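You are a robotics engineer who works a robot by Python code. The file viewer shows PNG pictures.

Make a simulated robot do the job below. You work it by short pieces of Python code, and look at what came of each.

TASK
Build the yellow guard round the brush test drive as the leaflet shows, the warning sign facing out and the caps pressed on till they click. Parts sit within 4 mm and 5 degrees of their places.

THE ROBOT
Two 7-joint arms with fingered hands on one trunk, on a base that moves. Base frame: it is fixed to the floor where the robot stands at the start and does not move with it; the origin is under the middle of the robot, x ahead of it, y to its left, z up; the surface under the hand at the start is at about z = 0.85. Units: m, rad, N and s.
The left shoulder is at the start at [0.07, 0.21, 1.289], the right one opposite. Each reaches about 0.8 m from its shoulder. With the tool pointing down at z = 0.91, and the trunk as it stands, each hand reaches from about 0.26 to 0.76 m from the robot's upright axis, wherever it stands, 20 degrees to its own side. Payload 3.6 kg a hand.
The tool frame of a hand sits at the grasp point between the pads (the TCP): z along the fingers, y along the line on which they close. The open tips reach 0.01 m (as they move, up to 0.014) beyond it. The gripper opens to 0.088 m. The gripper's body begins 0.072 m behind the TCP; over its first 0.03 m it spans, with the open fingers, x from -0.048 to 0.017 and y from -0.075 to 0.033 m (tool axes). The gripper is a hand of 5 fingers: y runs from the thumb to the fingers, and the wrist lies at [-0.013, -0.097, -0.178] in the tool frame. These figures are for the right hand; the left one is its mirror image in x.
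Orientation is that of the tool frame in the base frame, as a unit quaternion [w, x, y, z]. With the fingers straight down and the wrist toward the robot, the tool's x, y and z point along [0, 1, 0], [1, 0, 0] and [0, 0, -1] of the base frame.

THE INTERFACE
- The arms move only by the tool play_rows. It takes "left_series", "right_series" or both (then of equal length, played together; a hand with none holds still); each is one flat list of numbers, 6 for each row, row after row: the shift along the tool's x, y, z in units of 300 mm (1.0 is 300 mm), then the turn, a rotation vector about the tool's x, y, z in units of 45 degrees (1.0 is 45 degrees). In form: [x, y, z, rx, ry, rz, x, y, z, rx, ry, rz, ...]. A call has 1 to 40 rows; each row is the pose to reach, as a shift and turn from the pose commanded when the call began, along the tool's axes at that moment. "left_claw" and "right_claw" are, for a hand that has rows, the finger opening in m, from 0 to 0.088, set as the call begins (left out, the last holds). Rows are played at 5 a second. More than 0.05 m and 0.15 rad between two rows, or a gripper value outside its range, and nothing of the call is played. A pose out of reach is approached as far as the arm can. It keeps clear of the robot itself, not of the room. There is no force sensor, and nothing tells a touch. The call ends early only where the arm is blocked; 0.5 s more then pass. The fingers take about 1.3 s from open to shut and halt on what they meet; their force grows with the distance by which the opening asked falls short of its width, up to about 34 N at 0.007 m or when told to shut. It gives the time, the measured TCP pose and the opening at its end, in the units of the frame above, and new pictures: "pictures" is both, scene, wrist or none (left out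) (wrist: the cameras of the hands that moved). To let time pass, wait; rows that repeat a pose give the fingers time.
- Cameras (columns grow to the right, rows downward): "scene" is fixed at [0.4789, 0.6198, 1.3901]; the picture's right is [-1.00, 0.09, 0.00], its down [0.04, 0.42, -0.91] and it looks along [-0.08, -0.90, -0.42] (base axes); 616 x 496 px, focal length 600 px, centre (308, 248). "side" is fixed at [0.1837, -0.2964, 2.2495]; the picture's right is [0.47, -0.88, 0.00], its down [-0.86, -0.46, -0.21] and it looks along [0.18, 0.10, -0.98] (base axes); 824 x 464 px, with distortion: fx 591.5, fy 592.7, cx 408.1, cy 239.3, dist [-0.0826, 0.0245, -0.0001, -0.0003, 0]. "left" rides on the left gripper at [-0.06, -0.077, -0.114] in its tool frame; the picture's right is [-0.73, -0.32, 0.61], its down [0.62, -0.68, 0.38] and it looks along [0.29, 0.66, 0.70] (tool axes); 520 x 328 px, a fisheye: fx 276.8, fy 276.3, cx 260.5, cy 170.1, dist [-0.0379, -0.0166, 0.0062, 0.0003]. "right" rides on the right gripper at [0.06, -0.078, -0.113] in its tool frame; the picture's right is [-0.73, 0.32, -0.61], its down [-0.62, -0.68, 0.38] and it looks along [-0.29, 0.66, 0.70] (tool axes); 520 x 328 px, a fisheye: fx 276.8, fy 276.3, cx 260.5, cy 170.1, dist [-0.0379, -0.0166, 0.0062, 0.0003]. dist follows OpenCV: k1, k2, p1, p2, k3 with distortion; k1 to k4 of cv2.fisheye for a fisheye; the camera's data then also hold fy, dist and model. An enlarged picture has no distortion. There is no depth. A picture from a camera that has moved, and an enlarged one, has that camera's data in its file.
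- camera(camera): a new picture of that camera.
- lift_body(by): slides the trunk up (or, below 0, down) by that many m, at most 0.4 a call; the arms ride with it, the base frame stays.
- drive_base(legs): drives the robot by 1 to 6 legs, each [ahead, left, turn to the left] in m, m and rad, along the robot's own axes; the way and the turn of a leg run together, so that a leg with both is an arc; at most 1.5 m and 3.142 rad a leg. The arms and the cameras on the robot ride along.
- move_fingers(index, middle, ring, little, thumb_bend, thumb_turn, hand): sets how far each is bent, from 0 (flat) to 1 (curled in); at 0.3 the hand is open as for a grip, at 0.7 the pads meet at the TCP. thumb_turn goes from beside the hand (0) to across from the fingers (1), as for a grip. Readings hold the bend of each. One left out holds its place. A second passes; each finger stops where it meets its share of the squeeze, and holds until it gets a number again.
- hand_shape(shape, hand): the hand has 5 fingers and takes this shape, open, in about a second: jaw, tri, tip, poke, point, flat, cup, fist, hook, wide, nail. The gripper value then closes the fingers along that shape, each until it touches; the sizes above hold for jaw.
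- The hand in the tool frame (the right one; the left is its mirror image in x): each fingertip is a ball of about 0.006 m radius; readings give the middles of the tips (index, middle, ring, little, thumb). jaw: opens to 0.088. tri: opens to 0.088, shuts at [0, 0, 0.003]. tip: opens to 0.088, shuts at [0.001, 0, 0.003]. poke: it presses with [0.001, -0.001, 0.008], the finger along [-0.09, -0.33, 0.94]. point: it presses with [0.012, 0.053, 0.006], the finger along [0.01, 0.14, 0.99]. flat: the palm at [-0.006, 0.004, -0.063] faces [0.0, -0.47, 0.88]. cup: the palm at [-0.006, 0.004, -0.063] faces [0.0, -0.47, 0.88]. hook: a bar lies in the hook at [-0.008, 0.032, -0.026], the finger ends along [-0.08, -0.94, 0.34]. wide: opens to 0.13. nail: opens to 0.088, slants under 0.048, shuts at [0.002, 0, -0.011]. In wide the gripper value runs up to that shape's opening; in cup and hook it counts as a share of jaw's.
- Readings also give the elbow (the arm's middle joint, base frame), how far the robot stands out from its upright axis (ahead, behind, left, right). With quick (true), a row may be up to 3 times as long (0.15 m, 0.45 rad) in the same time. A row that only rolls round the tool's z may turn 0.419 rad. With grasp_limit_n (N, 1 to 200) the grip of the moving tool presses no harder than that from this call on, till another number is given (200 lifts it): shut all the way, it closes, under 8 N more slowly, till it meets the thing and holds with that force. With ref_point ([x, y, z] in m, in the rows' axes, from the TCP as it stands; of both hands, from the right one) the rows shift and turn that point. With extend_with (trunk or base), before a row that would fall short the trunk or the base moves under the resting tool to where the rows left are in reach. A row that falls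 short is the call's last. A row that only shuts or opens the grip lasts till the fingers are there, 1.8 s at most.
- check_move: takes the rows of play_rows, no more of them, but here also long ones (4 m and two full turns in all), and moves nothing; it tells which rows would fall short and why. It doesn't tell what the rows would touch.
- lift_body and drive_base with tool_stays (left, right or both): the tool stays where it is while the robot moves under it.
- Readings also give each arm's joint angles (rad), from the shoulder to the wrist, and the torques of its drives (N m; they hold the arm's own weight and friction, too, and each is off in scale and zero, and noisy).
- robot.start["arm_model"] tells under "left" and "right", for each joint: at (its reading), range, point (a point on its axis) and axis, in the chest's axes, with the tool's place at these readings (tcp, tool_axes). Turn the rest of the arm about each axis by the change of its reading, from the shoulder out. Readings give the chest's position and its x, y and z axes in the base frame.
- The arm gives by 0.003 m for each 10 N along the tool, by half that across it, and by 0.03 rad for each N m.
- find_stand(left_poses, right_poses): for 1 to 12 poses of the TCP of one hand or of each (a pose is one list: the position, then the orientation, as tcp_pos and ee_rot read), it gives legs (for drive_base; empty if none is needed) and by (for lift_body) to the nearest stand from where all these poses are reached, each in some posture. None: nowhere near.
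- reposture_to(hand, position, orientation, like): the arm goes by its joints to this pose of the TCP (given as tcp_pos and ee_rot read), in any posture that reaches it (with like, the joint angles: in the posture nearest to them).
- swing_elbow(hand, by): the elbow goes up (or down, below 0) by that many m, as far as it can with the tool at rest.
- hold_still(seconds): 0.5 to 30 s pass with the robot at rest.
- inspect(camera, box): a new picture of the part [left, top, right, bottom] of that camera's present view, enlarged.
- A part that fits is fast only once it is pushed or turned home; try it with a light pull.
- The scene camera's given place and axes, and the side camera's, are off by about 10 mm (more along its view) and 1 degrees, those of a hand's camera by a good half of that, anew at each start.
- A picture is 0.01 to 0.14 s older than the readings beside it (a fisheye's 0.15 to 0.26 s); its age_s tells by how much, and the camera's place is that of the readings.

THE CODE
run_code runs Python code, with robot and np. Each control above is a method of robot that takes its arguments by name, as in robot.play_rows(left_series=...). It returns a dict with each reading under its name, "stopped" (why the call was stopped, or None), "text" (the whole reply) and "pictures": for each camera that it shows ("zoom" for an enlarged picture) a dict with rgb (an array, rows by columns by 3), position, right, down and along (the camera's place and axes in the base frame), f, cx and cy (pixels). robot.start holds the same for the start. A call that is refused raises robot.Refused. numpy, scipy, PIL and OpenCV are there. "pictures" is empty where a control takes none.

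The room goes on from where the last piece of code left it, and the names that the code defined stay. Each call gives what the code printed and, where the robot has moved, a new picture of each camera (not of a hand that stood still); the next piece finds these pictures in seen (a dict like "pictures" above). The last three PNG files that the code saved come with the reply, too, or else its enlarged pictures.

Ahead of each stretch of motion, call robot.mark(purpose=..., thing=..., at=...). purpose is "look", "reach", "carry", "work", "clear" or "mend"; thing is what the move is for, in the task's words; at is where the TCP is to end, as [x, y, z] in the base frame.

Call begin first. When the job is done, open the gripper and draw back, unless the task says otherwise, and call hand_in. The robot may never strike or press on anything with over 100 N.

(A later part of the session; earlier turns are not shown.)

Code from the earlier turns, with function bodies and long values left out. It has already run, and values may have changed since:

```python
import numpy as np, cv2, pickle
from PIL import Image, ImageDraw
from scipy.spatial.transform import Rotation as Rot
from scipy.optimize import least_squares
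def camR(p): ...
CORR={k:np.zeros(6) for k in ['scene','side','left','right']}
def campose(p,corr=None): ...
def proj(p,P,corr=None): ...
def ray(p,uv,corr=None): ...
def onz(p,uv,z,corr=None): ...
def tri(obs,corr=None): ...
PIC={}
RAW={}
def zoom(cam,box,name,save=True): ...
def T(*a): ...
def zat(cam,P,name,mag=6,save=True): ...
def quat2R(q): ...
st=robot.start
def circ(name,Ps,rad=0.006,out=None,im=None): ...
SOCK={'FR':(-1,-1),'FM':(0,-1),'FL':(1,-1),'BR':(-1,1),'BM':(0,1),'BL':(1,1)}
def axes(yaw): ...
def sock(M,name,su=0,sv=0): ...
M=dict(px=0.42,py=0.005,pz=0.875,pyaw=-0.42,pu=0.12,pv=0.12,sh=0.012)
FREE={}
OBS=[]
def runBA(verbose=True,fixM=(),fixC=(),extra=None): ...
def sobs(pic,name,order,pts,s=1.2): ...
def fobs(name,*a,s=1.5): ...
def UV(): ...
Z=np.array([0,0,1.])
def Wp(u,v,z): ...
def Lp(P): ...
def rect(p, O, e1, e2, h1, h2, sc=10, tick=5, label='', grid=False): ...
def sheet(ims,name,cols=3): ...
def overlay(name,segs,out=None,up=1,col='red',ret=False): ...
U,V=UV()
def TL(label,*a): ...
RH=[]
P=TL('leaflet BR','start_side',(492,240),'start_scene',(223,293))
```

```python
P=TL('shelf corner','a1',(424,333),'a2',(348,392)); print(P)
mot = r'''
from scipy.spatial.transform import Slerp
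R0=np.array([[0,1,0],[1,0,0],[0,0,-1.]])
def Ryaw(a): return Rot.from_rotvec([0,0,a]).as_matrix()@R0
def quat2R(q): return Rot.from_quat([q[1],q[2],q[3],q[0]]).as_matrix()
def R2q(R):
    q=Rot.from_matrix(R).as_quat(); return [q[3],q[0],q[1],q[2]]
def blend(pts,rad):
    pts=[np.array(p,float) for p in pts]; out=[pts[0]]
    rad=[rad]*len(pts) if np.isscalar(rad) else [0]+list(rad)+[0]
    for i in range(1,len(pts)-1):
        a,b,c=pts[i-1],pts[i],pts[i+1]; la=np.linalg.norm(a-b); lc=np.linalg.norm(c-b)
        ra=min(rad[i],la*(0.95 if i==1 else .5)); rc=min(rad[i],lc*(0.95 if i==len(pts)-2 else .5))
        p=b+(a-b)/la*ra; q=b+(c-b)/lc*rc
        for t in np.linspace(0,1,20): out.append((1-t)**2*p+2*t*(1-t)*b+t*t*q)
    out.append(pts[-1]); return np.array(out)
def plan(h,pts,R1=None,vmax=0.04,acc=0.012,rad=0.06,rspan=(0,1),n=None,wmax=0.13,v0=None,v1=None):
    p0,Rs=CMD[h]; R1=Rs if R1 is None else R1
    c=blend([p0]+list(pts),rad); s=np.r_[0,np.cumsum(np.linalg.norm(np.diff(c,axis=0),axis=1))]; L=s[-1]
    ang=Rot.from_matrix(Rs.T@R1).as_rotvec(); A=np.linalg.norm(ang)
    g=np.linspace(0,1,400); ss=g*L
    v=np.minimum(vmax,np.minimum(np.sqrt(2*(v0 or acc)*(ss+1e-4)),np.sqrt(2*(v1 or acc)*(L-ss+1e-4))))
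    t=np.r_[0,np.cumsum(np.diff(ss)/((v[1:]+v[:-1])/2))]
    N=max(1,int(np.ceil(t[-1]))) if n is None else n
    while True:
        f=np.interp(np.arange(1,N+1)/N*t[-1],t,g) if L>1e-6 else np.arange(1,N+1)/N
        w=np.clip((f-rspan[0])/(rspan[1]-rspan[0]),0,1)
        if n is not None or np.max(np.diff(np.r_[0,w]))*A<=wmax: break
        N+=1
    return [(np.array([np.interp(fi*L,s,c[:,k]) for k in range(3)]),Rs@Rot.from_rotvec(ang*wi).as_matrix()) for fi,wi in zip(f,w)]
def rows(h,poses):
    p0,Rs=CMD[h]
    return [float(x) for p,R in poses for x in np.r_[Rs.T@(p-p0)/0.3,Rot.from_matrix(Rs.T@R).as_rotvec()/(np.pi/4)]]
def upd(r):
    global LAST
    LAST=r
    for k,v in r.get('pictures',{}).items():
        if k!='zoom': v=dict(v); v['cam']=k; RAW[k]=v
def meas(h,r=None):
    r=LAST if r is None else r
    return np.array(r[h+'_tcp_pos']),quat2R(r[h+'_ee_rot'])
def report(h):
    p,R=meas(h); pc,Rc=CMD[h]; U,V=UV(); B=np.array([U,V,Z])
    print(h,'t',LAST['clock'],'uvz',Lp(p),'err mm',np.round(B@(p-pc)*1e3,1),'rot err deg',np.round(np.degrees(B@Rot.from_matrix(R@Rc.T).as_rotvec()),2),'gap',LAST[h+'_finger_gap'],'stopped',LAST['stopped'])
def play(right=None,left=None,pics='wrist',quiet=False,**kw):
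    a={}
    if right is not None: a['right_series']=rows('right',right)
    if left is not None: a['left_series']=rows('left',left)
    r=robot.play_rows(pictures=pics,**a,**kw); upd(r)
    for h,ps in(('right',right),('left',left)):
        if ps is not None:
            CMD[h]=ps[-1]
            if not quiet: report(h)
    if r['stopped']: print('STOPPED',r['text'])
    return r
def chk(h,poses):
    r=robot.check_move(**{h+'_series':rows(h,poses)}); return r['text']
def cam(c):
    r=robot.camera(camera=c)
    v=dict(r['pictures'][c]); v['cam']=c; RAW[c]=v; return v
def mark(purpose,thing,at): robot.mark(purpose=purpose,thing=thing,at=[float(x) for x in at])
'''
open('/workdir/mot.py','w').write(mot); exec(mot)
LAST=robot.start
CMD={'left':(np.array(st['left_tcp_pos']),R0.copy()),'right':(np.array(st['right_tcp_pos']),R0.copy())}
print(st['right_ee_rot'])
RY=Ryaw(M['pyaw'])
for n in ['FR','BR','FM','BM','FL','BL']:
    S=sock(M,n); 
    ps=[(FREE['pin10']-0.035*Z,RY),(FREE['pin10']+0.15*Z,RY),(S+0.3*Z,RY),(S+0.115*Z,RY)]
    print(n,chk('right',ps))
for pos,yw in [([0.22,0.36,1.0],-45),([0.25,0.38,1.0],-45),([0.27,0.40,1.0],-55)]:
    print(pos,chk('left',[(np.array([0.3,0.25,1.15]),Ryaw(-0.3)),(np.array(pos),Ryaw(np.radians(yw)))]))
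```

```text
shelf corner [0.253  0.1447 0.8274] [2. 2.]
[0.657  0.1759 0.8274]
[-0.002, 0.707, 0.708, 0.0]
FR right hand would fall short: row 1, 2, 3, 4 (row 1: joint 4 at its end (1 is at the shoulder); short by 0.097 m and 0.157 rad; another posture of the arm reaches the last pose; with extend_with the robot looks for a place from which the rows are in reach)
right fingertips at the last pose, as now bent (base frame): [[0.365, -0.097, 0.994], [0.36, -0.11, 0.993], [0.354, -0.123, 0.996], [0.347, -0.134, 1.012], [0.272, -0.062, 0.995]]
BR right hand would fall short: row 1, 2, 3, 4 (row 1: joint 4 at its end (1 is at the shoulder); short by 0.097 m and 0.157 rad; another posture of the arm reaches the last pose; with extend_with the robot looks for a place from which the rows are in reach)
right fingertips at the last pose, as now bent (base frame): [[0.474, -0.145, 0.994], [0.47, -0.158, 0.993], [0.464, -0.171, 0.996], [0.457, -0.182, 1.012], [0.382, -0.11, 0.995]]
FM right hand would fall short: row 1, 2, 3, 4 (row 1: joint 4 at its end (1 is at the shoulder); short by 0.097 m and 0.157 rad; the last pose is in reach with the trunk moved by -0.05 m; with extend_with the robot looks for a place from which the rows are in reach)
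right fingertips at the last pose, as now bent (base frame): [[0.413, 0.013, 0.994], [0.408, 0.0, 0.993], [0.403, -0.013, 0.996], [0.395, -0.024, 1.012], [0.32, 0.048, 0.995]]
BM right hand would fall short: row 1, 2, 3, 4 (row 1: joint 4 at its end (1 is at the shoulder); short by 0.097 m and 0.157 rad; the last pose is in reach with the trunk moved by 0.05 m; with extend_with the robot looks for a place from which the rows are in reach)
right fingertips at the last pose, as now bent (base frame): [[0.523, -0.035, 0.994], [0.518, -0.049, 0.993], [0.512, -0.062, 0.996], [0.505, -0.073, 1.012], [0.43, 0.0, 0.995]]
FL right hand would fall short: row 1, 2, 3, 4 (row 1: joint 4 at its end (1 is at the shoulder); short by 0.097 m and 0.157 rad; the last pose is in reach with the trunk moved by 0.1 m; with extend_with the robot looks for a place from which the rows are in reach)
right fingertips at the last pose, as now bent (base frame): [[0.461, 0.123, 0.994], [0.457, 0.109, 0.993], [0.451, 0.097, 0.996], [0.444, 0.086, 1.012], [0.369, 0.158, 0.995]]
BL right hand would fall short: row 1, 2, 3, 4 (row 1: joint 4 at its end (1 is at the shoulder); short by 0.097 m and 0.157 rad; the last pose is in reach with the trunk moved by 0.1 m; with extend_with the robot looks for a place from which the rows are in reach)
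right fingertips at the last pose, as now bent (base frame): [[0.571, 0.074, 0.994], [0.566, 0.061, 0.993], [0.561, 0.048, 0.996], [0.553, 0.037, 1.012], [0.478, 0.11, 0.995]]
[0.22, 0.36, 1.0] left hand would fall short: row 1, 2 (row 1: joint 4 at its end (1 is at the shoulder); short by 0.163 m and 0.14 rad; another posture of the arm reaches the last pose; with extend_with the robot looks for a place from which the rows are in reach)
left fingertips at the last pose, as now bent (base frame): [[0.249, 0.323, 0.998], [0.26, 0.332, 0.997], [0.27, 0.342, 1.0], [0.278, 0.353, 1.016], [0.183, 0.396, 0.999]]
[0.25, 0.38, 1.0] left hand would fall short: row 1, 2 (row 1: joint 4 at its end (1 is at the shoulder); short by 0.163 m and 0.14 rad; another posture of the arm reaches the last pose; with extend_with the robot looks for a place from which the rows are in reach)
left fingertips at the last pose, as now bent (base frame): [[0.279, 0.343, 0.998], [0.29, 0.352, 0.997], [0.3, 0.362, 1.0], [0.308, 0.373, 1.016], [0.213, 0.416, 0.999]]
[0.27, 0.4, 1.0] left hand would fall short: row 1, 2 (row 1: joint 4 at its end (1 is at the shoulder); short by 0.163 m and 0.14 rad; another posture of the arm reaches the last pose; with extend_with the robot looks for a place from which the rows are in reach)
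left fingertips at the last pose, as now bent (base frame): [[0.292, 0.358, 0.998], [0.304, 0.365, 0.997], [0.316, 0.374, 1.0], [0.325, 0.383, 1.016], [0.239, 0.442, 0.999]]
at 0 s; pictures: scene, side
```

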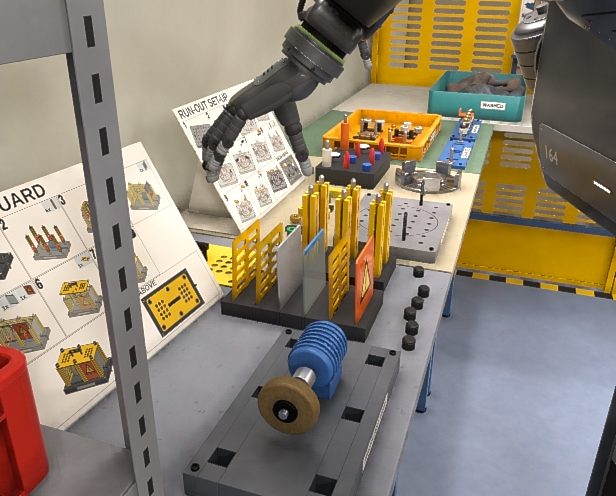

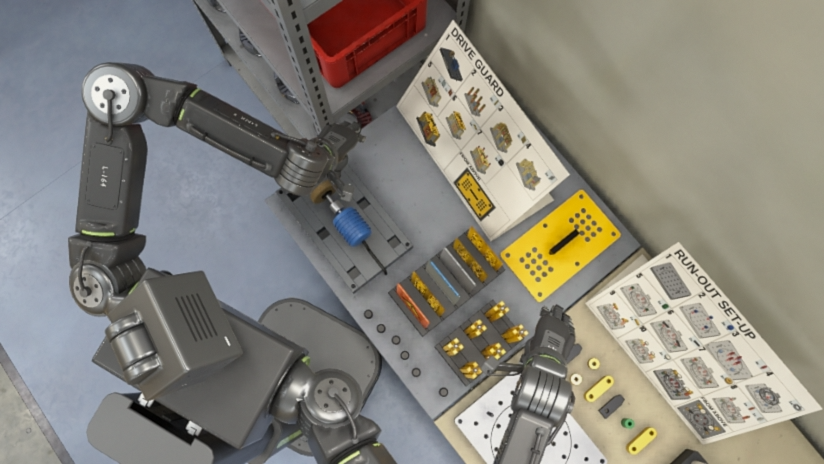

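```python
kin = r'''
AM=robot.start['arm_model']
def fk(h,q):
    m=AM[h]; R=np.eye(3); t=np.zeros(3); pts=[]; axs=[]
    for i in range(7):
        a=np.array(m['axis'][i]); a=a/np.linalg.norm(a); p=np.array(m['point'][i])
        pts.append(R@p+t); axs.append(R@a)
        Ri=cv2.Rodrigues(a*(q[i]-m['at'][i]))[0]
        t=R@(p-Ri@p)+t; R=R@Ri
    return R@np.array(m['tcp'])+t, R@np.array(m['tool_axes']).T, np.array(pts), np.array(axs)
def ik(h,p,R,q0,it=80,wm=0.02):
    rg=np.array(AM[h]['range']); q=np.array(q0,float); mid=rg.mean(1); half=(rg[:,1]-rg[:,0])/2
    for k in range(it):
        pp,RR,pts,axs=fk(h,q)
        e=np.r_[p-pp,0.3*cv2.Rodrigues(R@RR.T)[0].ravel()]
        J=np.vstack([np.cross(axs,pp-pts).T,0.3*axs.T])
        Ji=J.T@np.linalg.inv(J@J.T+1e-4*np.eye(6))
        x=(q-mid)/half
        dq=Ji@e+(np.eye(7)-Ji@J)@(-0.3*x**5)*(k<it-10)
        dq*=min(1,0.3/np.abs(dq).max()); q=np.clip(q+dq,rg[:,0],rg[:,1])
    return q,np.linalg.norm(e),np.min(np.minimum(q-rg[:,0],rg[:,1]-q)),pts
def tochest(p,R,stand):
    Rb=Rot.from_rotvec([0,0,stand[2]]).as_matrix()
    return Rb.T@(p-np.array([stand[0],stand[1],stand[3]])),Rb.T@R
'''
open('/workdir/kin.py','w').write(kin); exec(kin)
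RA=RY; RB=Ryaw(M['pyaw']+np.pi/2); RC=Ryaw(M['pyaw']-np.pi/2)
KEY=[('post00lo',Wp(-.396,.009,.995),RA),('post00hi',Wp(-.396,.009,1.18),RA),('post12',Wp(-.458,.132,.995),RA),('panFhi',Wp(-.27,0,1.15),RA),('panB',Wp(-.27,.203,.97),RA),
('FRhi',Wp(-.12,-.06,1.18),RA),('FR',Wp(-.12,-.06,1.0),RA),('FL',Wp(.12,-.06,1.0),RA),('BL',Wp(.12,.06,1.0),RA),('BLhi',Wp(.12,.06,1.18),RA),
('endL',Wp(.12,0,1.0),RB),('endLhi',Wp(.12,0,1.15),RB),('endR',Wp(-.12,0,1.0),RB),('endRhi',Wp(-.12,0,1.15),RB),('cap0',Wp(-.216,-.09,.86),RA),('cap5',Wp(-.43,-.09,.86),RA)]
q0=st['right_joint angles']
print(Lp([0,0,0]))
import time; t0=time.time(); out=[]
for bu in [-0.17,-0.08,0.0]:
  for bv in [-0.46,-0.52]:
    for hd in [0,-0.2,-0.415]:
      for cz in [1.29,1.39]:
        b=Wp(bu,bv,0); ms=[]
        for n,p,R in KEY:
            q,e,mg,_=ik('right',*tochest(p,R,(b[0],b[1],hd,cz)),[0.9,0.9,-0.8,1.7,1.2,-0.6,0.0],50)
            ms.append(mg if e<0.002 else -e)
        out.append((min(ms),bu,bv,hd,cz,np.round(ms,2)))
out.sort(key=lambda x:-x[0])
for o in out[:14]: print(o)
print(time.time()-t0)
```

```text
[-0.1727 -0.3858  0.    ]
<string>:20: RuntimeWarning: divide by zero encountered in scalar divide
(np.float64(0.1180700712749072), 0.0, -0.52, -0.415, 1.29, array([0.56, 0.22, 0.54, 0.21, 0.56, 0.17, 0.12, 0.14, 0.21, 0.2 , 0.43, 0.32, 0.34, 0.21, 0.35, 0.8 ]))
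(np.float64(0.02650903917518299), -0.08, -0.52, -0.2, 1.29, array([0.5 , 0.41, 0.57, 0.06, 0.46, 0.11, 0.03, 0.11, 0.17, 0.15, 0.47, 0.36, 0.43, 0.29, 0.17, 0.54]))
(np.float64(0.010361195033424586), 0.0, -0.52, -0.2, 1.29, array([0.66, 0.54, 0.61, 0.14, 0.53, 0.01, 0.03, 0.12, 0.19, 0.19, 0.47, 0.36, 0.38, 0.21, 0.38, 0.73]))
(np.float64(0.0027452398225595864), 0.0, -0.52, -0.2, 1.39, array([0.85, 0.59, 0.76, 0.35, 0.72, 0.02, 0.1 , 0.  , 0.12, 0.2 , 0.53, 0.44, 0.46, 0.33, 0.6 , 0.84]))
(np.float64(0.0), 0.0, -0.46, -0.415, 1.39, array([0.75, 0.48, 0.73, 0.26, 0.66, 0.03, 0.  , 0.01, 0.08, 0.21, 0.53, 0.46, 0.47, 0.36, 0.57, 0.98]))
(np.float64(-0.0031666558467678416), 0.0, -0.46, -0.415, 1.29, array([ 0.56,  0.2 ,  0.57,  0.14,  0.48,  0.06,  0.02, -0.  ,  0.18,  0.21,  0.48,  0.39,  0.4 ,  0.27,  0.32,  0.64]))
(np.float64(-0.010109835631606659), -0.08, -0.46, -0.2, 1.39, array([ 0.49,  0.21,  0.82,  0.07,  0.54, -0.  ,  0.03, -0.01,  0.01,  0.17,  0.56,  0.48,  0.57,  0.43,  0.42,  0.68]))
(np.float64(-0.015856811387100773), -0.08, -0.52, -0.415, 1.29, array([ 0.43,  0.2 ,  0.53,  0.2 ,  0.51,  0.21,  0.12,  0.08, -0.02,  0.  ,  0.22,  0.26,  0.39,  0.27,  0.16,  0.62]))
(np.float64(-0.019294562580092794), -0.08, -0.46, -0.415, 1.39, array([ 0.57,  0.3 ,  0.68,  0.16,  0.58,  0.15,  0.01, -0.02,  0.03,  0.09,  0.28,  0.37,  0.5 ,  0.42,  0.42,  0.8 ]))
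(np.float64(-0.02243410251614144), -0.17, -0.52, 0, 1.39, array([ 0.49,  0.21,  0.77,  0.03,  0.53,  0.07,  0.01, -0.02,  0.16,  0.13,  0.5 ,  0.45,  0.58,  0.44,  0.33,  0.68]))
(np.float64(-0.023397313892052365), -0.08, -0.52, -0.2, 1.39, array([ 0.69,  0.43,  0.75,  0.17,  0.65,  0.08, -0.02, -0.01,  0.21,  0.18,  0.5 ,  0.44,  0.5 ,  0.39,  0.44,  0.88]))
(np.float64(-0.02404556735182336), 0.0, -0.52, -0.415, 1.39, array([ 0.72,  0.4 ,  0.45,  0.3 , -0.02,  0.15,  0.12, -0.01,  0.24,  0.22,  0.41,  0.4 ,  0.4 ,  0.31,  0.58,  1.12]))
(np.float64(-0.024104003079452808), -0.17, -0.52, 0, 1.29, array([ 0.29,  0.23,  0.63, -0.02,  0.38,  0.09,  0.  , -0.  ,  0.12,  0.09,  0.49,  0.37,  0.49,  0.34,  0.04,  0.35]))
(np.float64(-0.0250979851551452), -0.08, -0.52, 0, 1.29, array([ 0.42,  0.37,  0.87,  0.15,  0.48, -0.  , -0.03,  0.06,  0.16,  0.15,  0.5 ,  0.38,  0.48,  0.26,  0.21,  0.51]))
19.573413610458374
at 0 s; pictures: none, as the robot has not moved
```

```python
def az(pic,uv):
    t,d=ray(PIC[pic],uv); return t[:2],d[:2]/np.linalg.norm(d[:2])
def isect(a,b):
    s=np.linalg.solve(np.array([a[1],-b[1]]).T,b[0]-a[0]); return a[0]+s[0]*a[1]
p=isect(az('start_scene',(120,250)),az('start_side',(312,80))); print('upright',p,Lp(np.r_[p,0]))
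TL('leaflet2 TL','start_side',(679,242),'start_scene',(173,108))
TL('leaflet2 BL','start_side',(585,303),'start_right',(224,234))
print(Lp(onz(PIC['start_side'],(585,303),0.855)),Lp(onz(PIC['start_side'],(703,444),0.855)))
for z in(1.05,1.115): print(Lp(onz(PIC['start_side'],(679,242),z)))
KEY=[('post00lo',Wp(-.396,.009,.995),RA),('post00hi',Wp(-.396,.009,1.18),RA),('post12',Wp(-.458,.132,.995),RA),('panFhi',Wp(-.27,0,1.15),RA),('panB',Wp(-.27,.203,.97),RA),
('FRhi',Wp(-.12,-.06,1.18),RB),('FR',Wp(-.12,-.06,1.0),RB),('FL',Wp(.12,-.06,1.0),RB),('BL',Wp(.12,.06,1.0),RB),('BLhi',Wp(.12,.06,1.18),RB),
('pFL',Wp(.06,-.06,1.0),RA),('pFLhi',Wp(.06,-.06,1.15),RA),('pFR',Wp(-.06,-.06,1.0),RA),('pBL',Wp(.06,.06,1.0),RA),('pBLhi',Wp(.06,.06,1.15),RA),('cap0',Wp(-.216,-.09,.86),RA),('cap5',Wp(-.43,-.09,.86),RA)]
import warnings; warnings.filterwarnings('ignore')
out=[]
for bu in [-0.1,-0.03,0.04]:
  for bv in [-0.50,-0.55,-0.6]:
    for hd in [-0.25,-0.415,-0.6]:
      for cz in [1.29,1.35]:
        b=Wp(bu,bv,0); ms=[]
        for n,p,R in KEY:
            q,e,mg,_=ik('right',*tochest(p,R,(b[0],b[1],hd,cz)),[0.9,0.9,-0.8,1.7,1.2,-0.6,0.0],50)
            ms.append(mg if e<0.002 else -e)
        out.append((round(min(ms),2),bu,bv,hd,cz,np.round(ms,2)))
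out.sort(key=lambda x:-x[0])
for o in out[:12]: print(o)
```

```text
upright [0.5943 0.1381] [0.1931 0.1025 0.    ]
leaflet2 TL [-0.5136  0.4763  1.1188] [0.5 0.5]
leaflet2 BL [-0.511   0.3255  0.8611] [1.5 1.5]
[-0.5131  0.3272  0.855 ] [-0.9312  0.3286  0.855 ]
[-0.5224  0.5116  1.05  ]
[-0.5139  0.4788  1.115 ]
(np.float64(0.11), -0.03, -0.5, -0.415, 1.29, array([0.52, 0.19, 0.55, 0.18, 0.5 , 0.28, 0.44, 0.49, 0.28, 0.2 , 0.14, 0.23, 0.11, 0.21, 0.23, 0.26, 0.67]))
(np.float64(0.09), -0.03, -0.55, -0.25, 1.29, array([0.62, 0.18, 0.56, 0.15, 0.54, 0.23, 0.42, 0.48, 0.32, 0.16, 0.14, 0.2 , 0.09, 0.22, 0.22, 0.33, 0.75]))
(np.float64(0.09), 0.04, -0.55, -0.25, 1.29, array([0.77, 0.26, 0.53, 0.19, 0.59, 0.15, 0.37, 0.48, 0.33, 0.18, 0.11, 0.18, 0.09, 0.23, 0.22, 0.51, 0.94]))
(np.float64(0.08), -0.1, -0.5, -0.25, 1.29, array([0.43, 0.09, 0.54, 0.08, 0.43, 0.33, 0.49, 0.5 , 0.33, 0.24, 0.1 , 0.2 , 0.09, 0.18, 0.19, 0.1 , 0.47]))
(np.float64(0.08), 0.04, -0.5, -0.415, 1.29, array([0.64, 0.22, 0.54, 0.2 , 0.55, 0.2 , 0.39, 0.49, 0.37, 0.22, 0.13, 0.23, 0.08, 0.22, 0.25, 0.45, 0.85]))
(np.float64(0.05), -0.03, -0.55, -0.25, 1.35, array([0.72, 0.35, 0.66, 0.22, 0.47, 0.3 , 0.47, 0.52, 0.16, 0.23, 0.05, 0.19, 0.05, 0.19, 0.22, 0.45, 0.94]))
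(np.float64(0.03), -0.03, -0.5, -0.25, 1.29, array([0.55, 0.49, 0.6 , 0.08, 0.49, 0.26, 0.46, 0.5 , 0.42, 0.27, 0.11, 0.21, 0.03, 0.19, 0.21, 0.28, 0.61]))
(np.float64(0.0), 0.04, -0.5, -0.25, 1.29, array([0.72, 0.53, 0.59, 0.31, 0.55, 0.16, 0.43, 0.5 , 0.41, 0.26, 0.07, 0.18, 0.  , 0.18, 0.2 , 0.37, 0.81]))
(np.float64(0.0), 0.04, -0.5, -0.415, 1.35, array([0.74, 0.37, 0.63, 0.28, 0.6 , 0.27, 0.44, 0.51, 0.4 , 0.28, 0.  , 0.2 , 0.04, 0.19, 0.24, 0.57, 1.04]))
(np.float64(-0.0), 0.04, -0.5, -0.6, 1.29, array([ 0.53,  0.29,  0.38,  0.29, -0.  ,  0.2 ,  0.36,  0.46,  0.14,  0.12,  0.17,  0.27,  0.16,  0.25,  0.27,  0.42,  0.89]))
(np.float64(-0.0), 0.04, -0.55, -0.25, 1.35, array([ 0.86,  0.48, -0.  ,  0.32, -0.  ,  0.23,  0.43,  0.51,  0.36,  0.24,  0.05,  0.17,  0.09,  0.21,  0.23,  0.63,  1.14]))
(np.float64(-0.01), -0.03, -0.5, -0.415, 1.35, array([ 0.62,  0.3 ,  0.64,  0.22,  0.62,  0.34,  0.48,  0.51,  0.17,  0.27, -0.01,  0.21,  0.02,  0.17,  0.23,  0.41,  0.85]))
at 0 s; pictures: none, as the robot has not moved
```

```python
for nm,sc in [('L',(205/2,500/2)),('R',(262/2,500/2))]:
    for nm2,sd in [('holeface right',(375,175)),('corner',(322,175)),('front left',(300,175))]:
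        p=isect(az('start_scene',sc),az('a1',sd)); print(nm,nm2,Lp(np.r_[p,0]))
for lc in [(350,391),(345,412)]:
    for nm2,sd in [('holeface right',(375,175)),('corner',(322,175))]:
        p=isect(az('a2',lc),az('a1',sd)); print(lc,nm2,Lp(np.r_[p,0]))
    for nm,sc in [('L',(205/2,500/2)),('R',(262/2,500/2))]:
        p=isect(az('a2',lc),az('start_scene',sc)); print(lc,nm,Lp(np.r_[p,0]))
segs=[[Wp(u,v,0.7),Wp(u,v,1.7)] for u,v in[(0.25,0.105),(0.25,0.145)]]
overlay('a1',segs,'b1');overlay('a2',segs,'b2');overlay('start_scene',segs,'b3')
```

```text
L holeface right [0.1914 0.122  0.    ]
L corner [0.2222 0.0964 0.    ]
L front left [0.2352 0.0856 0.    ]
R holeface right [0.1657 0.1121 0.    ]
R corner [0.1972 0.0884 0.    ]
R front left [0.2105 0.0783 0.    ]
(350, 391) holeface right [0.2741 0.1538 0.    ]
(350, 391) corner [-0.1112 -0.0107  0.    ]
(350, 391) L [0.1942 0.1197 0.    ]
(350, 391) R [0.1696 0.1092 0.    ]
(345, 412) holeface right [-0.3487 -0.086   0.    ]
(345, 412) corner [-0.4462 -0.1184  0.    ]
(345, 412) L [0.2157 0.1018 0.    ]
(345, 412) R [0.1905 0.0934 0.    ]
at 0 s; pictures: b1.png, b2.png, b3.png
```

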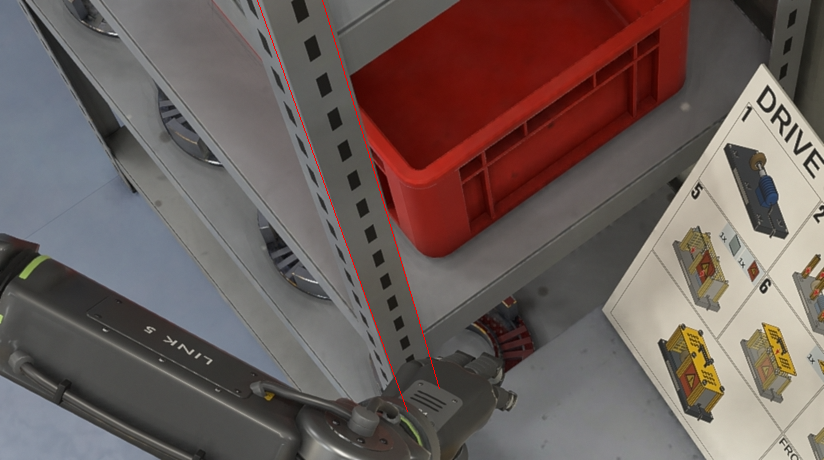

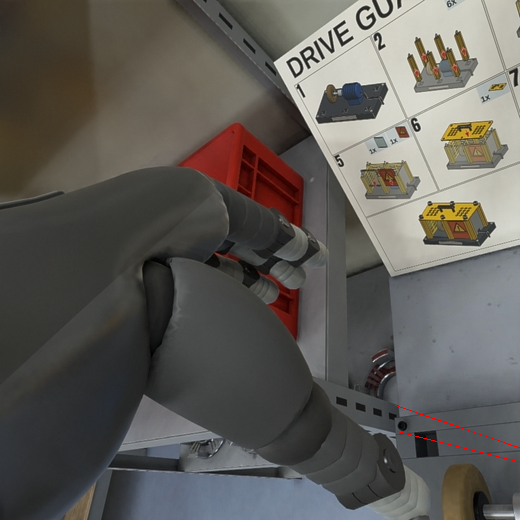

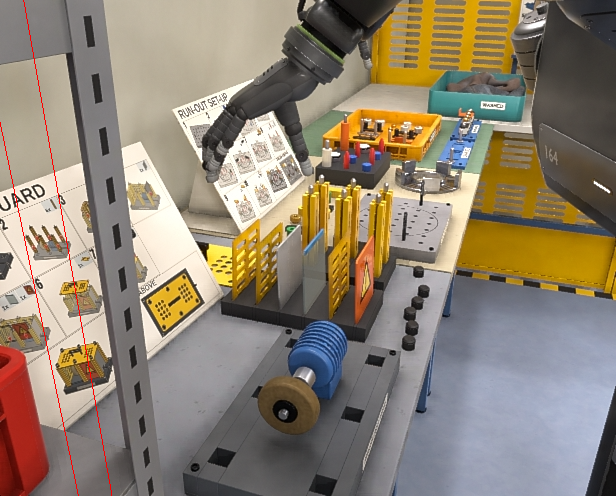

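```python
b=Wp(-0.03,-0.50,0); th=M['pyaw']
d=Rot.from_rotvec([0,0,-th/2]).apply(b)/np.sinc(th/2/np.pi)
print(d)
mark('reach','the first post',Wp(-0.49,-0.167,1.233))
r=robot.drive_base(legs=[[float(d[0]),float(d[1]),float(th)]]); upd(r); print(r['text'])
```

```text
[-0.083   0.1644  0.    ]
clock: 2.1
left_tcp_pos: [0.3809, -0.022, 1.1874]
left_ee_rot: [0.0, 0.837, 0.547, -0.001]
left_finger_gap: 0.0876
left_shape: jaw
left_bend: [0.3, 0.3, 0.3, 0.3, 0.3, 0.97]
left_fingertips: [[-0.005, 0.0492, 0.0013], [0.0093, 0.0501, 0.0036], [0.0236, 0.05, 0.0005], [0.0362, 0.0484, -0.0154], [0.0005, -0.0498, 0.0008]]
left_joint angles: [2.072, 0.342, -1.833, 1.983, 1.316, -1.347, 1.689]
left_joint torques: [9.48, 0.16, 4.89, -2.56, -0.27, -0.12, 0.19]
left_elbow: [0.3753, 0.307, 1.4277]
right_tcp_pos: [0.0703, -0.3777, 1.2329]
right_ee_rot: [0.0, 0.838, 0.546, 0.0]
right_finger_gap: 0.0875
right_shape: jaw
right_bend: [0.3, 0.3, 0.3, 0.3, 0.3, 0.97]
right_fingertips: [[0.0054, 0.0496, 0.002], [-0.0091, 0.0496, 0.003], [-0.0229, 0.0497, -0.0009], [-0.036, 0.0487, -0.0162], [-0.0002, -0.0498, 0.0016]]
right_joint angles: [1.091, 2.166, -0.874, 2.164, 1.873, -1.014, 0.127]
right_joint torques: [-0.26, 3.7, 7.79, -3.15, 0.03, 0.78, 0.01]
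right_elbow: [-0.2904, -0.2343, 1.3774]
trunk travel left (down, up): [-0.825, 0.115]
robot x, y, heading: [-0.0507, 0.1785, -0.412]
stands out: [0.537, 0.267, 0.348, 0.55]
chest position: [-0.0454, 0.1771, 1.2887]
chest axes: [[0.9153, -0.4027, -0.0007], [0.4027, 0.9153, 0.0001], [0.0006, -0.0004, 1.0]]
at 2 s; pictures: scene, right, left, side
```

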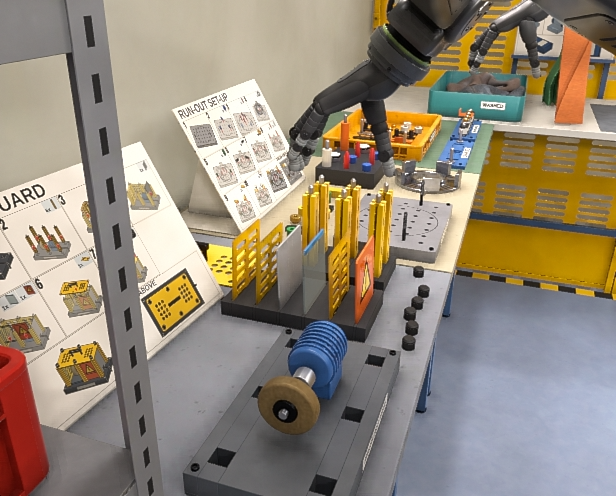

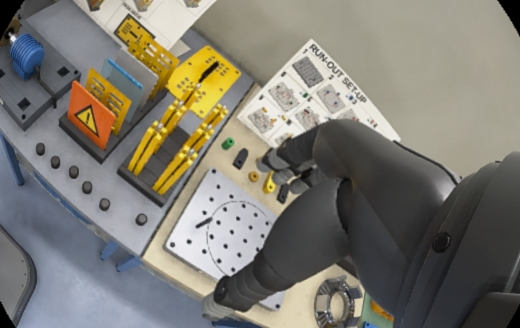

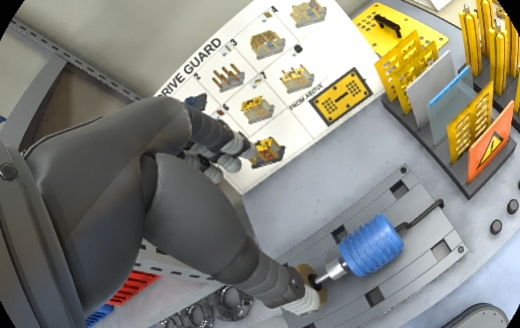

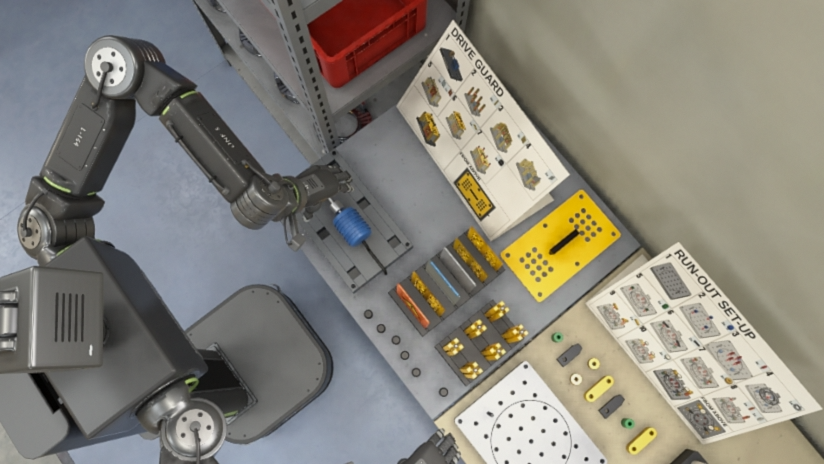

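```python
ba2 = r'''
SHOT={}
def campose(p,corr=None,shots=None):
    if '_R' not in p: p['_R']=camR(p)
    R=p['_R']; t=np.array(p['position'],float)
    c=(CORR if corr is None else corr)[p['cam']]
    sh=(SHOT if shots is None else shots).get(shotid(p))
    if sh is not None: c=c+sh
    return R@cv2.Rodrigues(c[3:].copy())[0], t+R@c[:3]
def shotid(p):
    return (p['cam'],)+tuple(np.round(np.r_[p['position'],p['along']],4)) if p['cam'] in('left','right') else None
def pin(p,R,t,P):
    X=(P-t)@R; return np.stack([p['f']*X[:,0]/X[:,2]+p['cx'],p['f']*X[:,1]/X[:,2]+p['cy']],1)
def sample(p,uv):
    if '_g' not in p: p['_g']=p['rgb'].astype(np.float32)
    uv=(uv-0.5).astype(np.float32)
    return cv2.remap(p['_g'],uv[...,0],uv[...,1],cv2.INTER_LINEAR,borderValue=(np.nan,)*3)
def edge(p,A,B,search=6,out=None,mode='abs',parts=2,thr=3,feat=None):
    # out: a 3D direction pointing to the side called outside; mode 'up' = brighter outside, 'down' = darker outside, 'abs' = any colour step
    if isinstance(p,str): p=PIC[p]
    res=[]
    for k in range(parts):
        a,b=proj(p,np.array([A+(B-A)*k/parts,A+(B-A)*(k+1)/parts])); L=np.linalg.norm(b-a)
        if L<3: continue
        t=(b-a)/L; n=np.array([-t[1],t[0]])
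        if out is not None:
            m=(A+B)/2
            if (proj(p,m+1e-3*out)-proj(p,m))@n<0: n=-n
        s=np.arange(-search-2,search+2.01,0.25); w=np.linspace(0,1,int(min(max(L,4),60)))
        I=sample(p,a+w[:,None,None]*(b-a)+s[None,:,None]*n)
        if np.isnan(I).any(): continue
        pr=I.mean(0)
        if feat is not None: pr=feat(pr)[:,None]
        from scipy.ndimage import gaussian_filter1d as gf
        g=gf(pr,3.0,axis=0,order=1,mode='nearest')*4
        g={'abs':np.sqrt((g**2).mean(1)),'up':g.mean(1),'down':-g.mean(1)}[mode]
        i=8+np.argmax(g[8:-8])
        if g[i]<thr or i in(8,len(g)-9): continue
        d=(g[i-1]-g[i+1])/(2*(g[i-1]-2*g[i]+g[i+1])-1e-9)
        res.append((a+b)/2+n*(s[i]+0.25*d))
    return res
PO=[]  # point obs: (pic, kind, target, uv, sigma)   kind P plate-local uvz, W world, F free
LO=[]  # line obs: (pic, A_local, B_local, uv, sigma)
SH=0.0124
def sockL(n): i,j=SOCK[n]; return np.array([i*0.12,j*0.06,0])
def L2W(X,m=None):
    m=M if m is None else m
    u,v=axes(m['pyaw']); return np.array([m['px'],m['py'],m['pz']])+(np.array(X)*m.get('sc',1))@np.array([u,v,Z])
def sockedges(pic,n,which='+u -u +v -v',search=6,sig=None):
    p=PIC[pic]; c=sockL(n); k=0
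    for w in which.split():
        o=np.array([1.,0,0]) if w[1]=='u' else np.array([0,1.,0]); t=np.array([o[1],o[0],0]); o=o*(1 if w[0]=='+' else -1)
        A=c+o*SH-t*0.010; B=c+o*SH+t*0.010
        mmpx=np.linalg.norm(L2W(c)-campose(p)[1])/p['f']
        for uv in edge(p,L2W(A),L2W(B),search,L2W(o)-L2W(0*o),'up',thr=2.0):
            LO.append((pic,A,B,uv,sig or max(0.7,0.00015/mmpx))); k+=1
    return k
def runBA(verbose=True,fix=()):
    cams=[c for c in CORR if c not in fix]; mk=[k for k in['px','py','pz','pyaw','sc'] if k not in fix]
    for o in PO:
        if o[1]=='F' and o[2] not in FREE: FREE[o[2]]=tri([(PIC[a[0]],a[3]) for a in PO if a[1]=='F' and a[2]==o[2]])[0]
    fk=sorted({o[2] for o in PO if o[1]=='F'}); pics=sorted({o[0] for o in PO+LO})
    sk=sorted({shotid(PIC[n]) for n in pics}-{None})
    x0=np.concatenate([CORR[c] for c in cams]+[[M[k] for k in mk]]+[FREE[k] for k in fk]+[SHOT.get(k,np.zeros(6)) for k in sk])
    n1=6*len(cams); n2=n1+len(mk); n3=n2+3*len(fk)
    G=[]
    for n in pics:
        po=[o for o in PO if o[0]==n]; lo=[o for o in LO if o[0]==n]
        kind=np.array([o[1] for o in po]); X=np.array([np.zeros(3) if o[1]=='F' else o[2] for o in po]).reshape(-1,3)
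        G.append((PIC[n],shotid(PIC[n]),po,lo,kind=='P' if po else None,kind=='F' if po else None,X,[fk.index(o[2]) for o in po if o[1]=='F'],np.array([o[3] for o in po]),np.array([o[4] for o in po]),
          [np.array([o[i] for o in lo]) for i in(1,2,3,4)]))
    def res(x,split=False):
        C=dict(CORR); C.update({c:x[6*i:6*i+6] for i,c in enumerate(cams)}); m=dict(M); m.update(zip(mk,x[n1:n2]))
        F=x[n2:n3].reshape(-1,3); S=dict(zip(sk,x[n3:].reshape(-1,6))); r=[]; lab=[]
        u,v=axes(m['pyaw']); Bm=np.array([u,v,Z])*m['sc']; O=np.array([m['px'],m['py'],m['pz']])
        for p,sid,po,lo,iP,iF,X,fi,uv,sg,(A,B,luv,ls) in G:
            c=C[p['cam']]+(S[sid] if sid else 0); R=p['_R']@cv2.Rodrigues(c[3:].copy())[0]; t=p['position']+p['_R']@c[:3]
            if po:
                Y=X.copy(); Y[iP]=O+X[iP]@Bm; Y[iF]=F[fi]
                e=(pin(p,R,t,Y)-uv)/sg[:,None]; r.append(e.ravel())
                if split: lab+=list(zip(po,e))
            if lo:
                a=pin(p,R,t,O+A@Bm); b=pin(p,R,t,O+B@Bm); d=b-a; d/=np.linalg.norm(d,axis=1)[:,None]
                e=((luv-a)[:,0]*d[:,1]-(luv-a)[:,1]*d[:,0])/ls; r.append(e)
                if split: lab+=list(zip(lo,e))
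        if split: return lab
        for c in cams: r.append(C[c]/((1 if c in('scene','side') else 0.6)*np.array([.008,.008,.014,.012,.012,.012])))
        r.append((x[n3:].reshape(-1,6)/SHOTSIG).ravel()); r.append([(m['sc']-1)/0.002])
        return np.concatenate(r)
    for n in pics: campose(PIC[n])
    s=least_squares(res,x0,loss='soft_l1',f_scale=2.0,x_scale=0.001,max_nfev=30); x=s.x
    CORR.update({c:x[6*i:6*i+6].copy() for i,c in enumerate(cams)}); M.update(zip(mk,x[n1:n2])); FREE.update(zip(fk,x[n2:n3].reshape(-1,3).copy())); SHOT.update(zip(sk,x[n3:].reshape(-1,6).copy()))
    sd=np.sqrt(np.diag(np.linalg.inv(s.jac.T@s.jac)))
    if verbose:
        for i,c in enumerate(cams): print(c,'mm',np.round(CORR[c][:3]*1e3,1),'deg',np.round(np.degrees(CORR[c][3:]),2),'sd',np.round(sd[6*i:6*i+3]*1e3,1),np.round(np.degrees(sd[6*i+3:6*i+6]),2))
        print({k:(round(float(M[k]),4),round(float(sd[n1+i]),4)) for i,k in enumerate(mk)})
        for k in sk: print('  shot',k[0],np.round(SHOT[k][:3]*1e3,1),np.round(np.degrees(SHOT[k][3:]),2))
        lab=res(x,True); print('rms',np.sqrt(np.mean(np.concatenate([np.atleast_1d(e) for o,e in lab])**2)),len(lab))
        for o,e in lab:
            if np.abs(e).max()>3: print('  big',o[0],o[2] if isinstance(o[2],str) else np.round(o[2],3),np.round(o[3]),np.round(e*o[4],1))
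    return res(x,True)
SHOTSIG=np.array([.0004,.0004,.0004,.0015,.0015,.0015])
def zat(c,P,name,mag=6,save=False):
    p=RAW[c]; P=np.array(P,float); uv=proj(p,P); H,W=p['rgb'].shape[:2]
    if c in('left','right'): w=h=W/mag/2
    else: w=W/mag/2; h=H/mag/2
    u=np.clip(uv[0],w,W-w); v=np.clip(uv[1],h,H-h)
    if c in('left','right'):
        k=max(0.35,min(1,uv[0]/w,(W-uv[0])/w,uv[1]/h,(H-uv[1])/h)); w*=k; h*=k
        u=np.clip(uv[0],w,W-w); v=np.clip(uv[1],h,H-h)
    return zoom(c,[u-w,v-h,u+w,v+h],name,save)
'''
open('/workdir/ba2.py','w').write(ba2)
Mold=dict(M)
exec(ba2); M['sc']=1.0; M['pu']=M['pv']=0.12; M['sh']=SH
for p,t,uv,s_ in OBS:
    if isinstance(t,str): PO.append((p,'F',t,uv,s_))
    elif callable(t):
        X=Lp(t(M)); X[2]=0; PO.append((p,'P',X,uv,s_*1.5))
    else: PO.append((p,'W',t,uv,s_))
for n,w in [('BL',None),('FL',None),('FM',None),('FR',None),('BM','+v'),('BR','+v')]: print(sockedges('c_'+n,n,w or '+u -u +v -v'),end=' ')
for n in ['BM','BR','FM','FR']: print(sockedges('s_'+n,n,search=4),end=' ')
for n in ['BL','BM','BR','FR']: print(sockedges('l_'+n,n,search=4),end=' ')
upd(r)
ims=[]
for n in ['BR','FR','FM']:
    zat('left',sock(M,n),'l2_'+n,10); ims.append(rect('l2_'+n,sock(M,n),-U,V,18,18,10,label='L'+n))
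zat('left',sock(M,'BM'),'l2_BM',10); ims.append(rect('l2_BM',sock(M,'BM'),-U,V,18,18,10,label='LBM'))
for n in ['FR','BR']:
    zat('right',sock(M,n),'r2_'+n,12); ims.append(rect('r2_'+n,sock(M,n),-U,V,18,18,10,label='R'+n))
sheet(ims,'a1')
zat('right',FREE['pin01']*.5+FREE['pin11']*.5,'r2_pins',6,True)
zat('left',FREE['pin01']*.5+FREE['pin11']*.5,'l2_pins',7,True)
for n in['r2_pins','l2_pins']: print(n,[np.round(proj(PIC[n],FREE['pin%d%d'%(i,j)])) for i in(0,1) for j in(0,1,2)])
```

```text
8 7 8 8 2 2 8 8 8 8 8 7 6 8 r2_pins [array([ 544., -270.]), array([ 618., -346.]), array([ 679., -409.]), array([ 663., -176.]), array([ 724., -259.]), array([ 773., -328.])]
l2_pins [array([1244., -739.]), array([ 525., -772.]), array([  34., -792.]), array([ 2039., -1271.]), array([ 1089., -1203.]), array([  463., -1150.])]
at 2 s; pictures: a1.png, r2_pins.png, l2_pins.png
```

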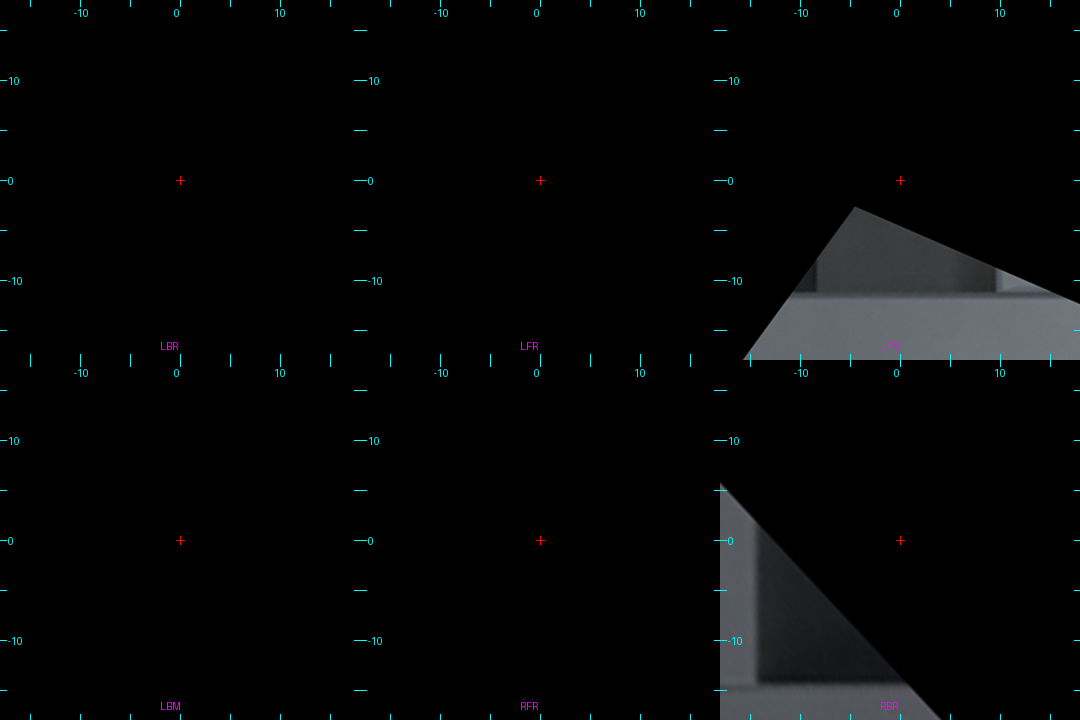

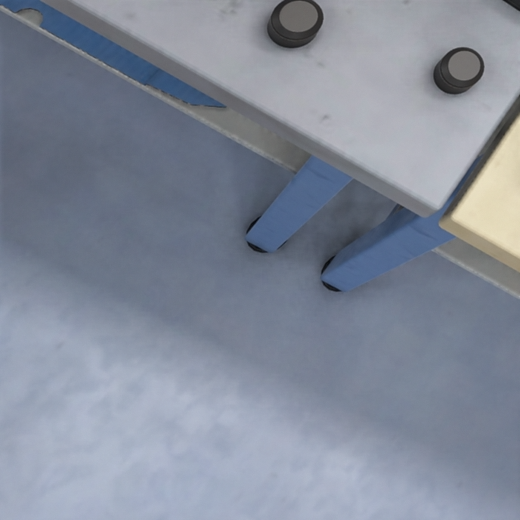

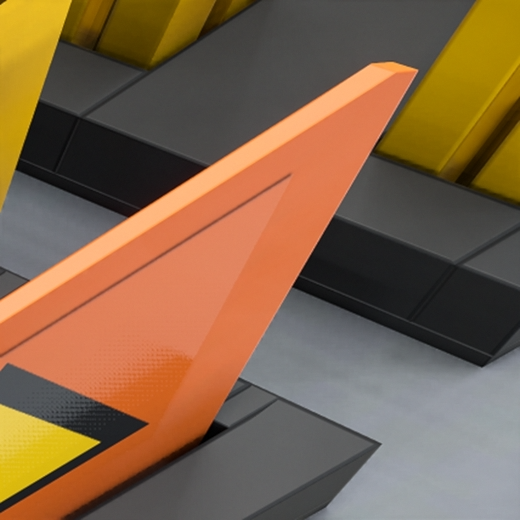

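```python
STALE=set(['left','right'])
def upd(r):
    global LAST
    LAST=r; STALE.update(['left','right'])
    for k,v in r.get('pictures',{}).items():
        if k!='zoom': v=dict(v); v['cam']=k; RAW[k]=v; STALE.discard(k)
_zat=zat
def zat(c,P,name,mag=6,save=False):
    if c in STALE: cam(c); STALE.discard(c)
    return _zat(c,P,name,mag,save)
ims=[]
for n in ['BR','FR','FM','BM']:
    zat('left',sock(M,n),'l2_'+n,10); ims.append(rect('l2_'+n,sock(M,n),-U,V,18,18,10,label='L'+n))
for n in ['FR','BR']:
    zat('right',sock(M,n),'r2_'+n,12); ims.append(rect('r2_'+n,sock(M,n),-U,V,18,18,10,label='R'+n))
sheet(ims,'a1')
zat('right',FREE['pin01']*.5+FREE['pin11']*.5,'r2_pins',6,True)
zat('left',FREE['pin01']*.5+FREE['pin11']*.5,'l2_pins',7,True)
for n in['r2_pins','l2_pins']: print(n,[np.round(proj(PIC[n],FREE['pin%d%d'%(i,j)])) for i in(0,1) for j in(0,1,2)])
```

```text
r2_pins [array([ 79., 330.]), array([194., 209.]), array([290., 110.]), array([266., 477.]), array([362., 347.]), array([439., 239.])]
l2_pins [array([480., 494.]), array([280., 485.]), array([143., 479.]), array([702., 346.]), array([437., 365.]), array([263., 380.])]
at 2 s; pictures: a1.png, r2_pins.png, l2_pins.png
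```

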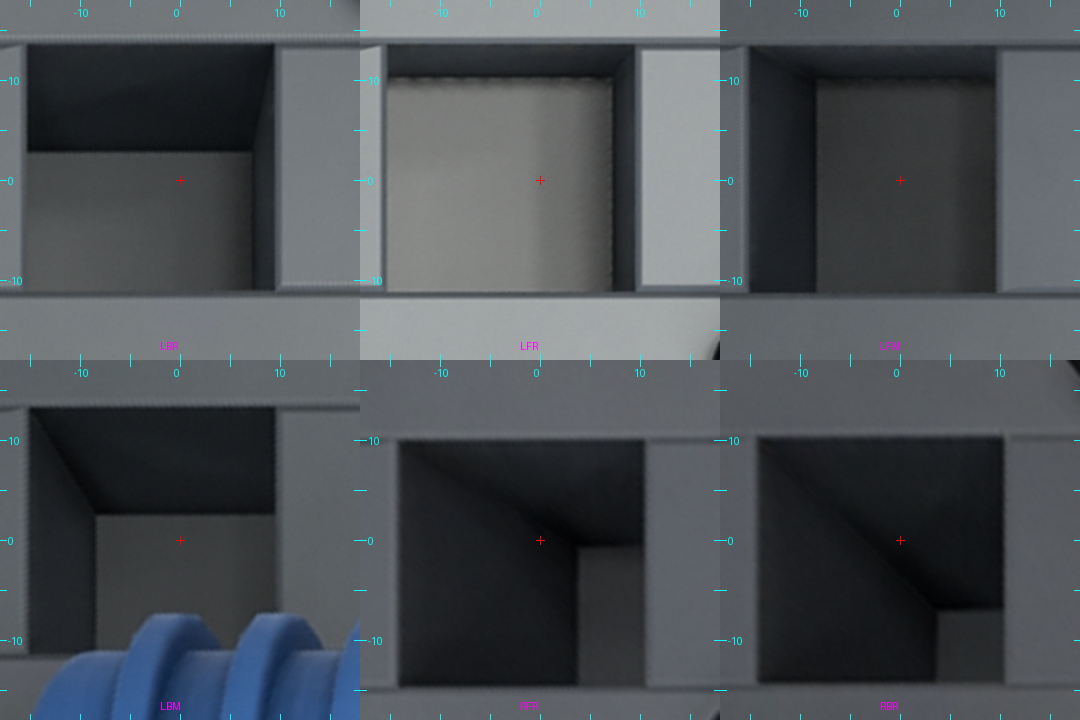

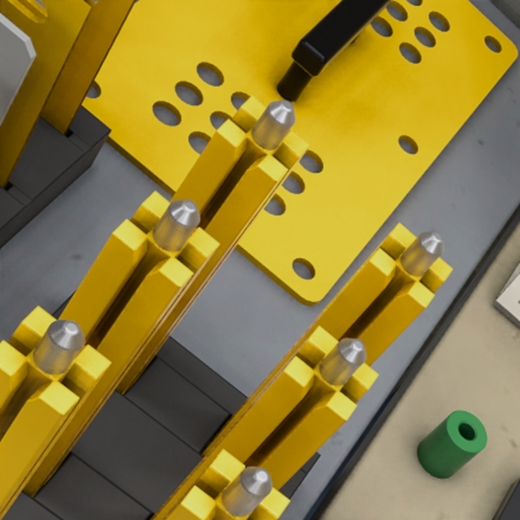

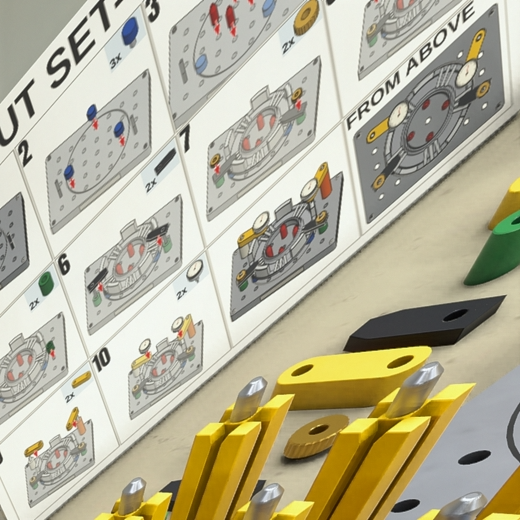

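```python
def fobs(name,*a,s=1.5):
    for i in range(0,len(a),2): PO.append((a[i],'F',name,np.array(a[i+1],float),s))
for n,uv in [('pin00',(66,334)),('pin01',(186,211)),('pin02',(283,110)),('pin10',(257,479)),('pin11',(353,349)),('pin12',(432,240))]: fobs(n,'r2_pins',uv)
for n,uv in [('pin12',(257,381)),('pin11',(432,368)),('pin02',(137,483)),('pin01',(274,488))]: fobs(n,'l2_pins',uv,s=2)
def sockoff(pic,n,du,dv,which='+u -u +v -v',search=5):
    old=dict(M); d=du*U+dv*V; M['px']+=d[0]; M['py']+=d[1]
    k=sockedges(pic,n,which,search); M.update(old); return k
for n in ['BR','FR','FM']: print(sockoff('l2_'+n,n,.0027,.0012),end=' ')
print(sockoff('l2_BM','BM',.0027,.0012,'+v'))
for n in ['BR','FR']: print(sockoff('r2_'+n,n,.0018,-.002),end=' ')
t0=time.time(); lab=runBA(); print(time.time()-t0)
U,V=UV()
for k,v in FREE.items(): print(k,Lp(v))
```

```text
8 8 8 2
8 8 scene mm [ 1.3  3.9 12.3] deg [ 0.19 -0.11 -0.74] sd [1.6 0.9 1.3] [0.06 0.12 0.07]
side mm [-3.2 -3.3  1.3] deg [0.18 0.17 0.03] sd [4.6 3.9 2.2] [0.16 0.2  0.14]
left mm [-4.4  2.3  7.3] deg [-0.55  0.52 -0.05] sd [0.6 0.7 0.8] [0.14 0.13 0.12]
right mm [ 8.5 -6.6 -6.4] deg [-0.23  0.34  1.09] sd [0.8 0.7 1.2] [0.14 0.14 0.11]
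{'px': (0.4219, 0.0006), 'py': (0.0037, 0.0007), 'pz': (0.8811, 0.0008), 'pyaw': (-0.4168, 0.0022), 'sc': (1.0006, 0.0015)}
  shot left [ 0.3 -0.2 -0.5] [0.03 0.19 0.  ]
  shot left [-0.3  0.2  0.5] [-0.05 -0.14 -0.01]
  shot right [ 0.3 -0.1  0.2] [ 0.03  0.12 -0.02]
  shot right [-0.2  0.1 -0.3] [-0.04 -0.09  0.05]
rms 1.0724793624845903 259
  big l2_BR [-0.108  0.07   0.   ] [180. 312.] 3.0
  big l2_FM [ 0.01  -0.048  0.   ] [200. 156.] -2.4
  big l2_FM [ 0.01  -0.048  0.   ] [160. 178.] -2.4
  big l2_FR [-0.108 -0.05   0.   ] [171. 285.] 3.2
  big l2_FR [-0.108 -0.05   0.   ] [138. 247.] 3.0
  big l2_FR [-0.132 -0.05   0.   ] [274. 229.] -2.4
  big l2_FR [-0.132 -0.05   0.   ] [238. 192.] -2.4
  big l_BM [0.01  0.048 0.   ] [274. 301.] 2.1
  big l_BM [0.01  0.048 0.   ] [220. 305.] 2.1
  big l_FR [-0.108 -0.05   0.   ] [186. 318.] 3.3
  big l_FR [-0.108 -0.05   0.   ] [170. 280.] 3.3
  big l_FR [-0.11  -0.048  0.   ] [233. 257.] -3.6
  big l_FR [-0.11  -0.048  0.   ] [191. 253.] -3.4
3.8633618354797363
scrBR [-0.145   0.0802  0.8844]
scrFR [-0.1445 -0.0797  0.8847]
scrBL [0.1447 0.0806 0.8835]
pin00 [-0.3956  0.0083  1.0297]
pin01 [-0.3957  0.0701  1.0304]
pin02 [-0.3954  0.1322  1.0302]
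pin10 [-0.4576  0.0086  1.0301]
pin11 [-0.4577  0.0703  1.0308]
pin12 [-0.4571  0.132   1.0309]
cap0 [-0.2163 -0.0915  0.8673]
rackFR [-0.3341 -0.0225  0.8752]
rackFL [-0.2048 -0.0241  0.8747]
at 2 s; pictures: none, as the robot has not moved
```

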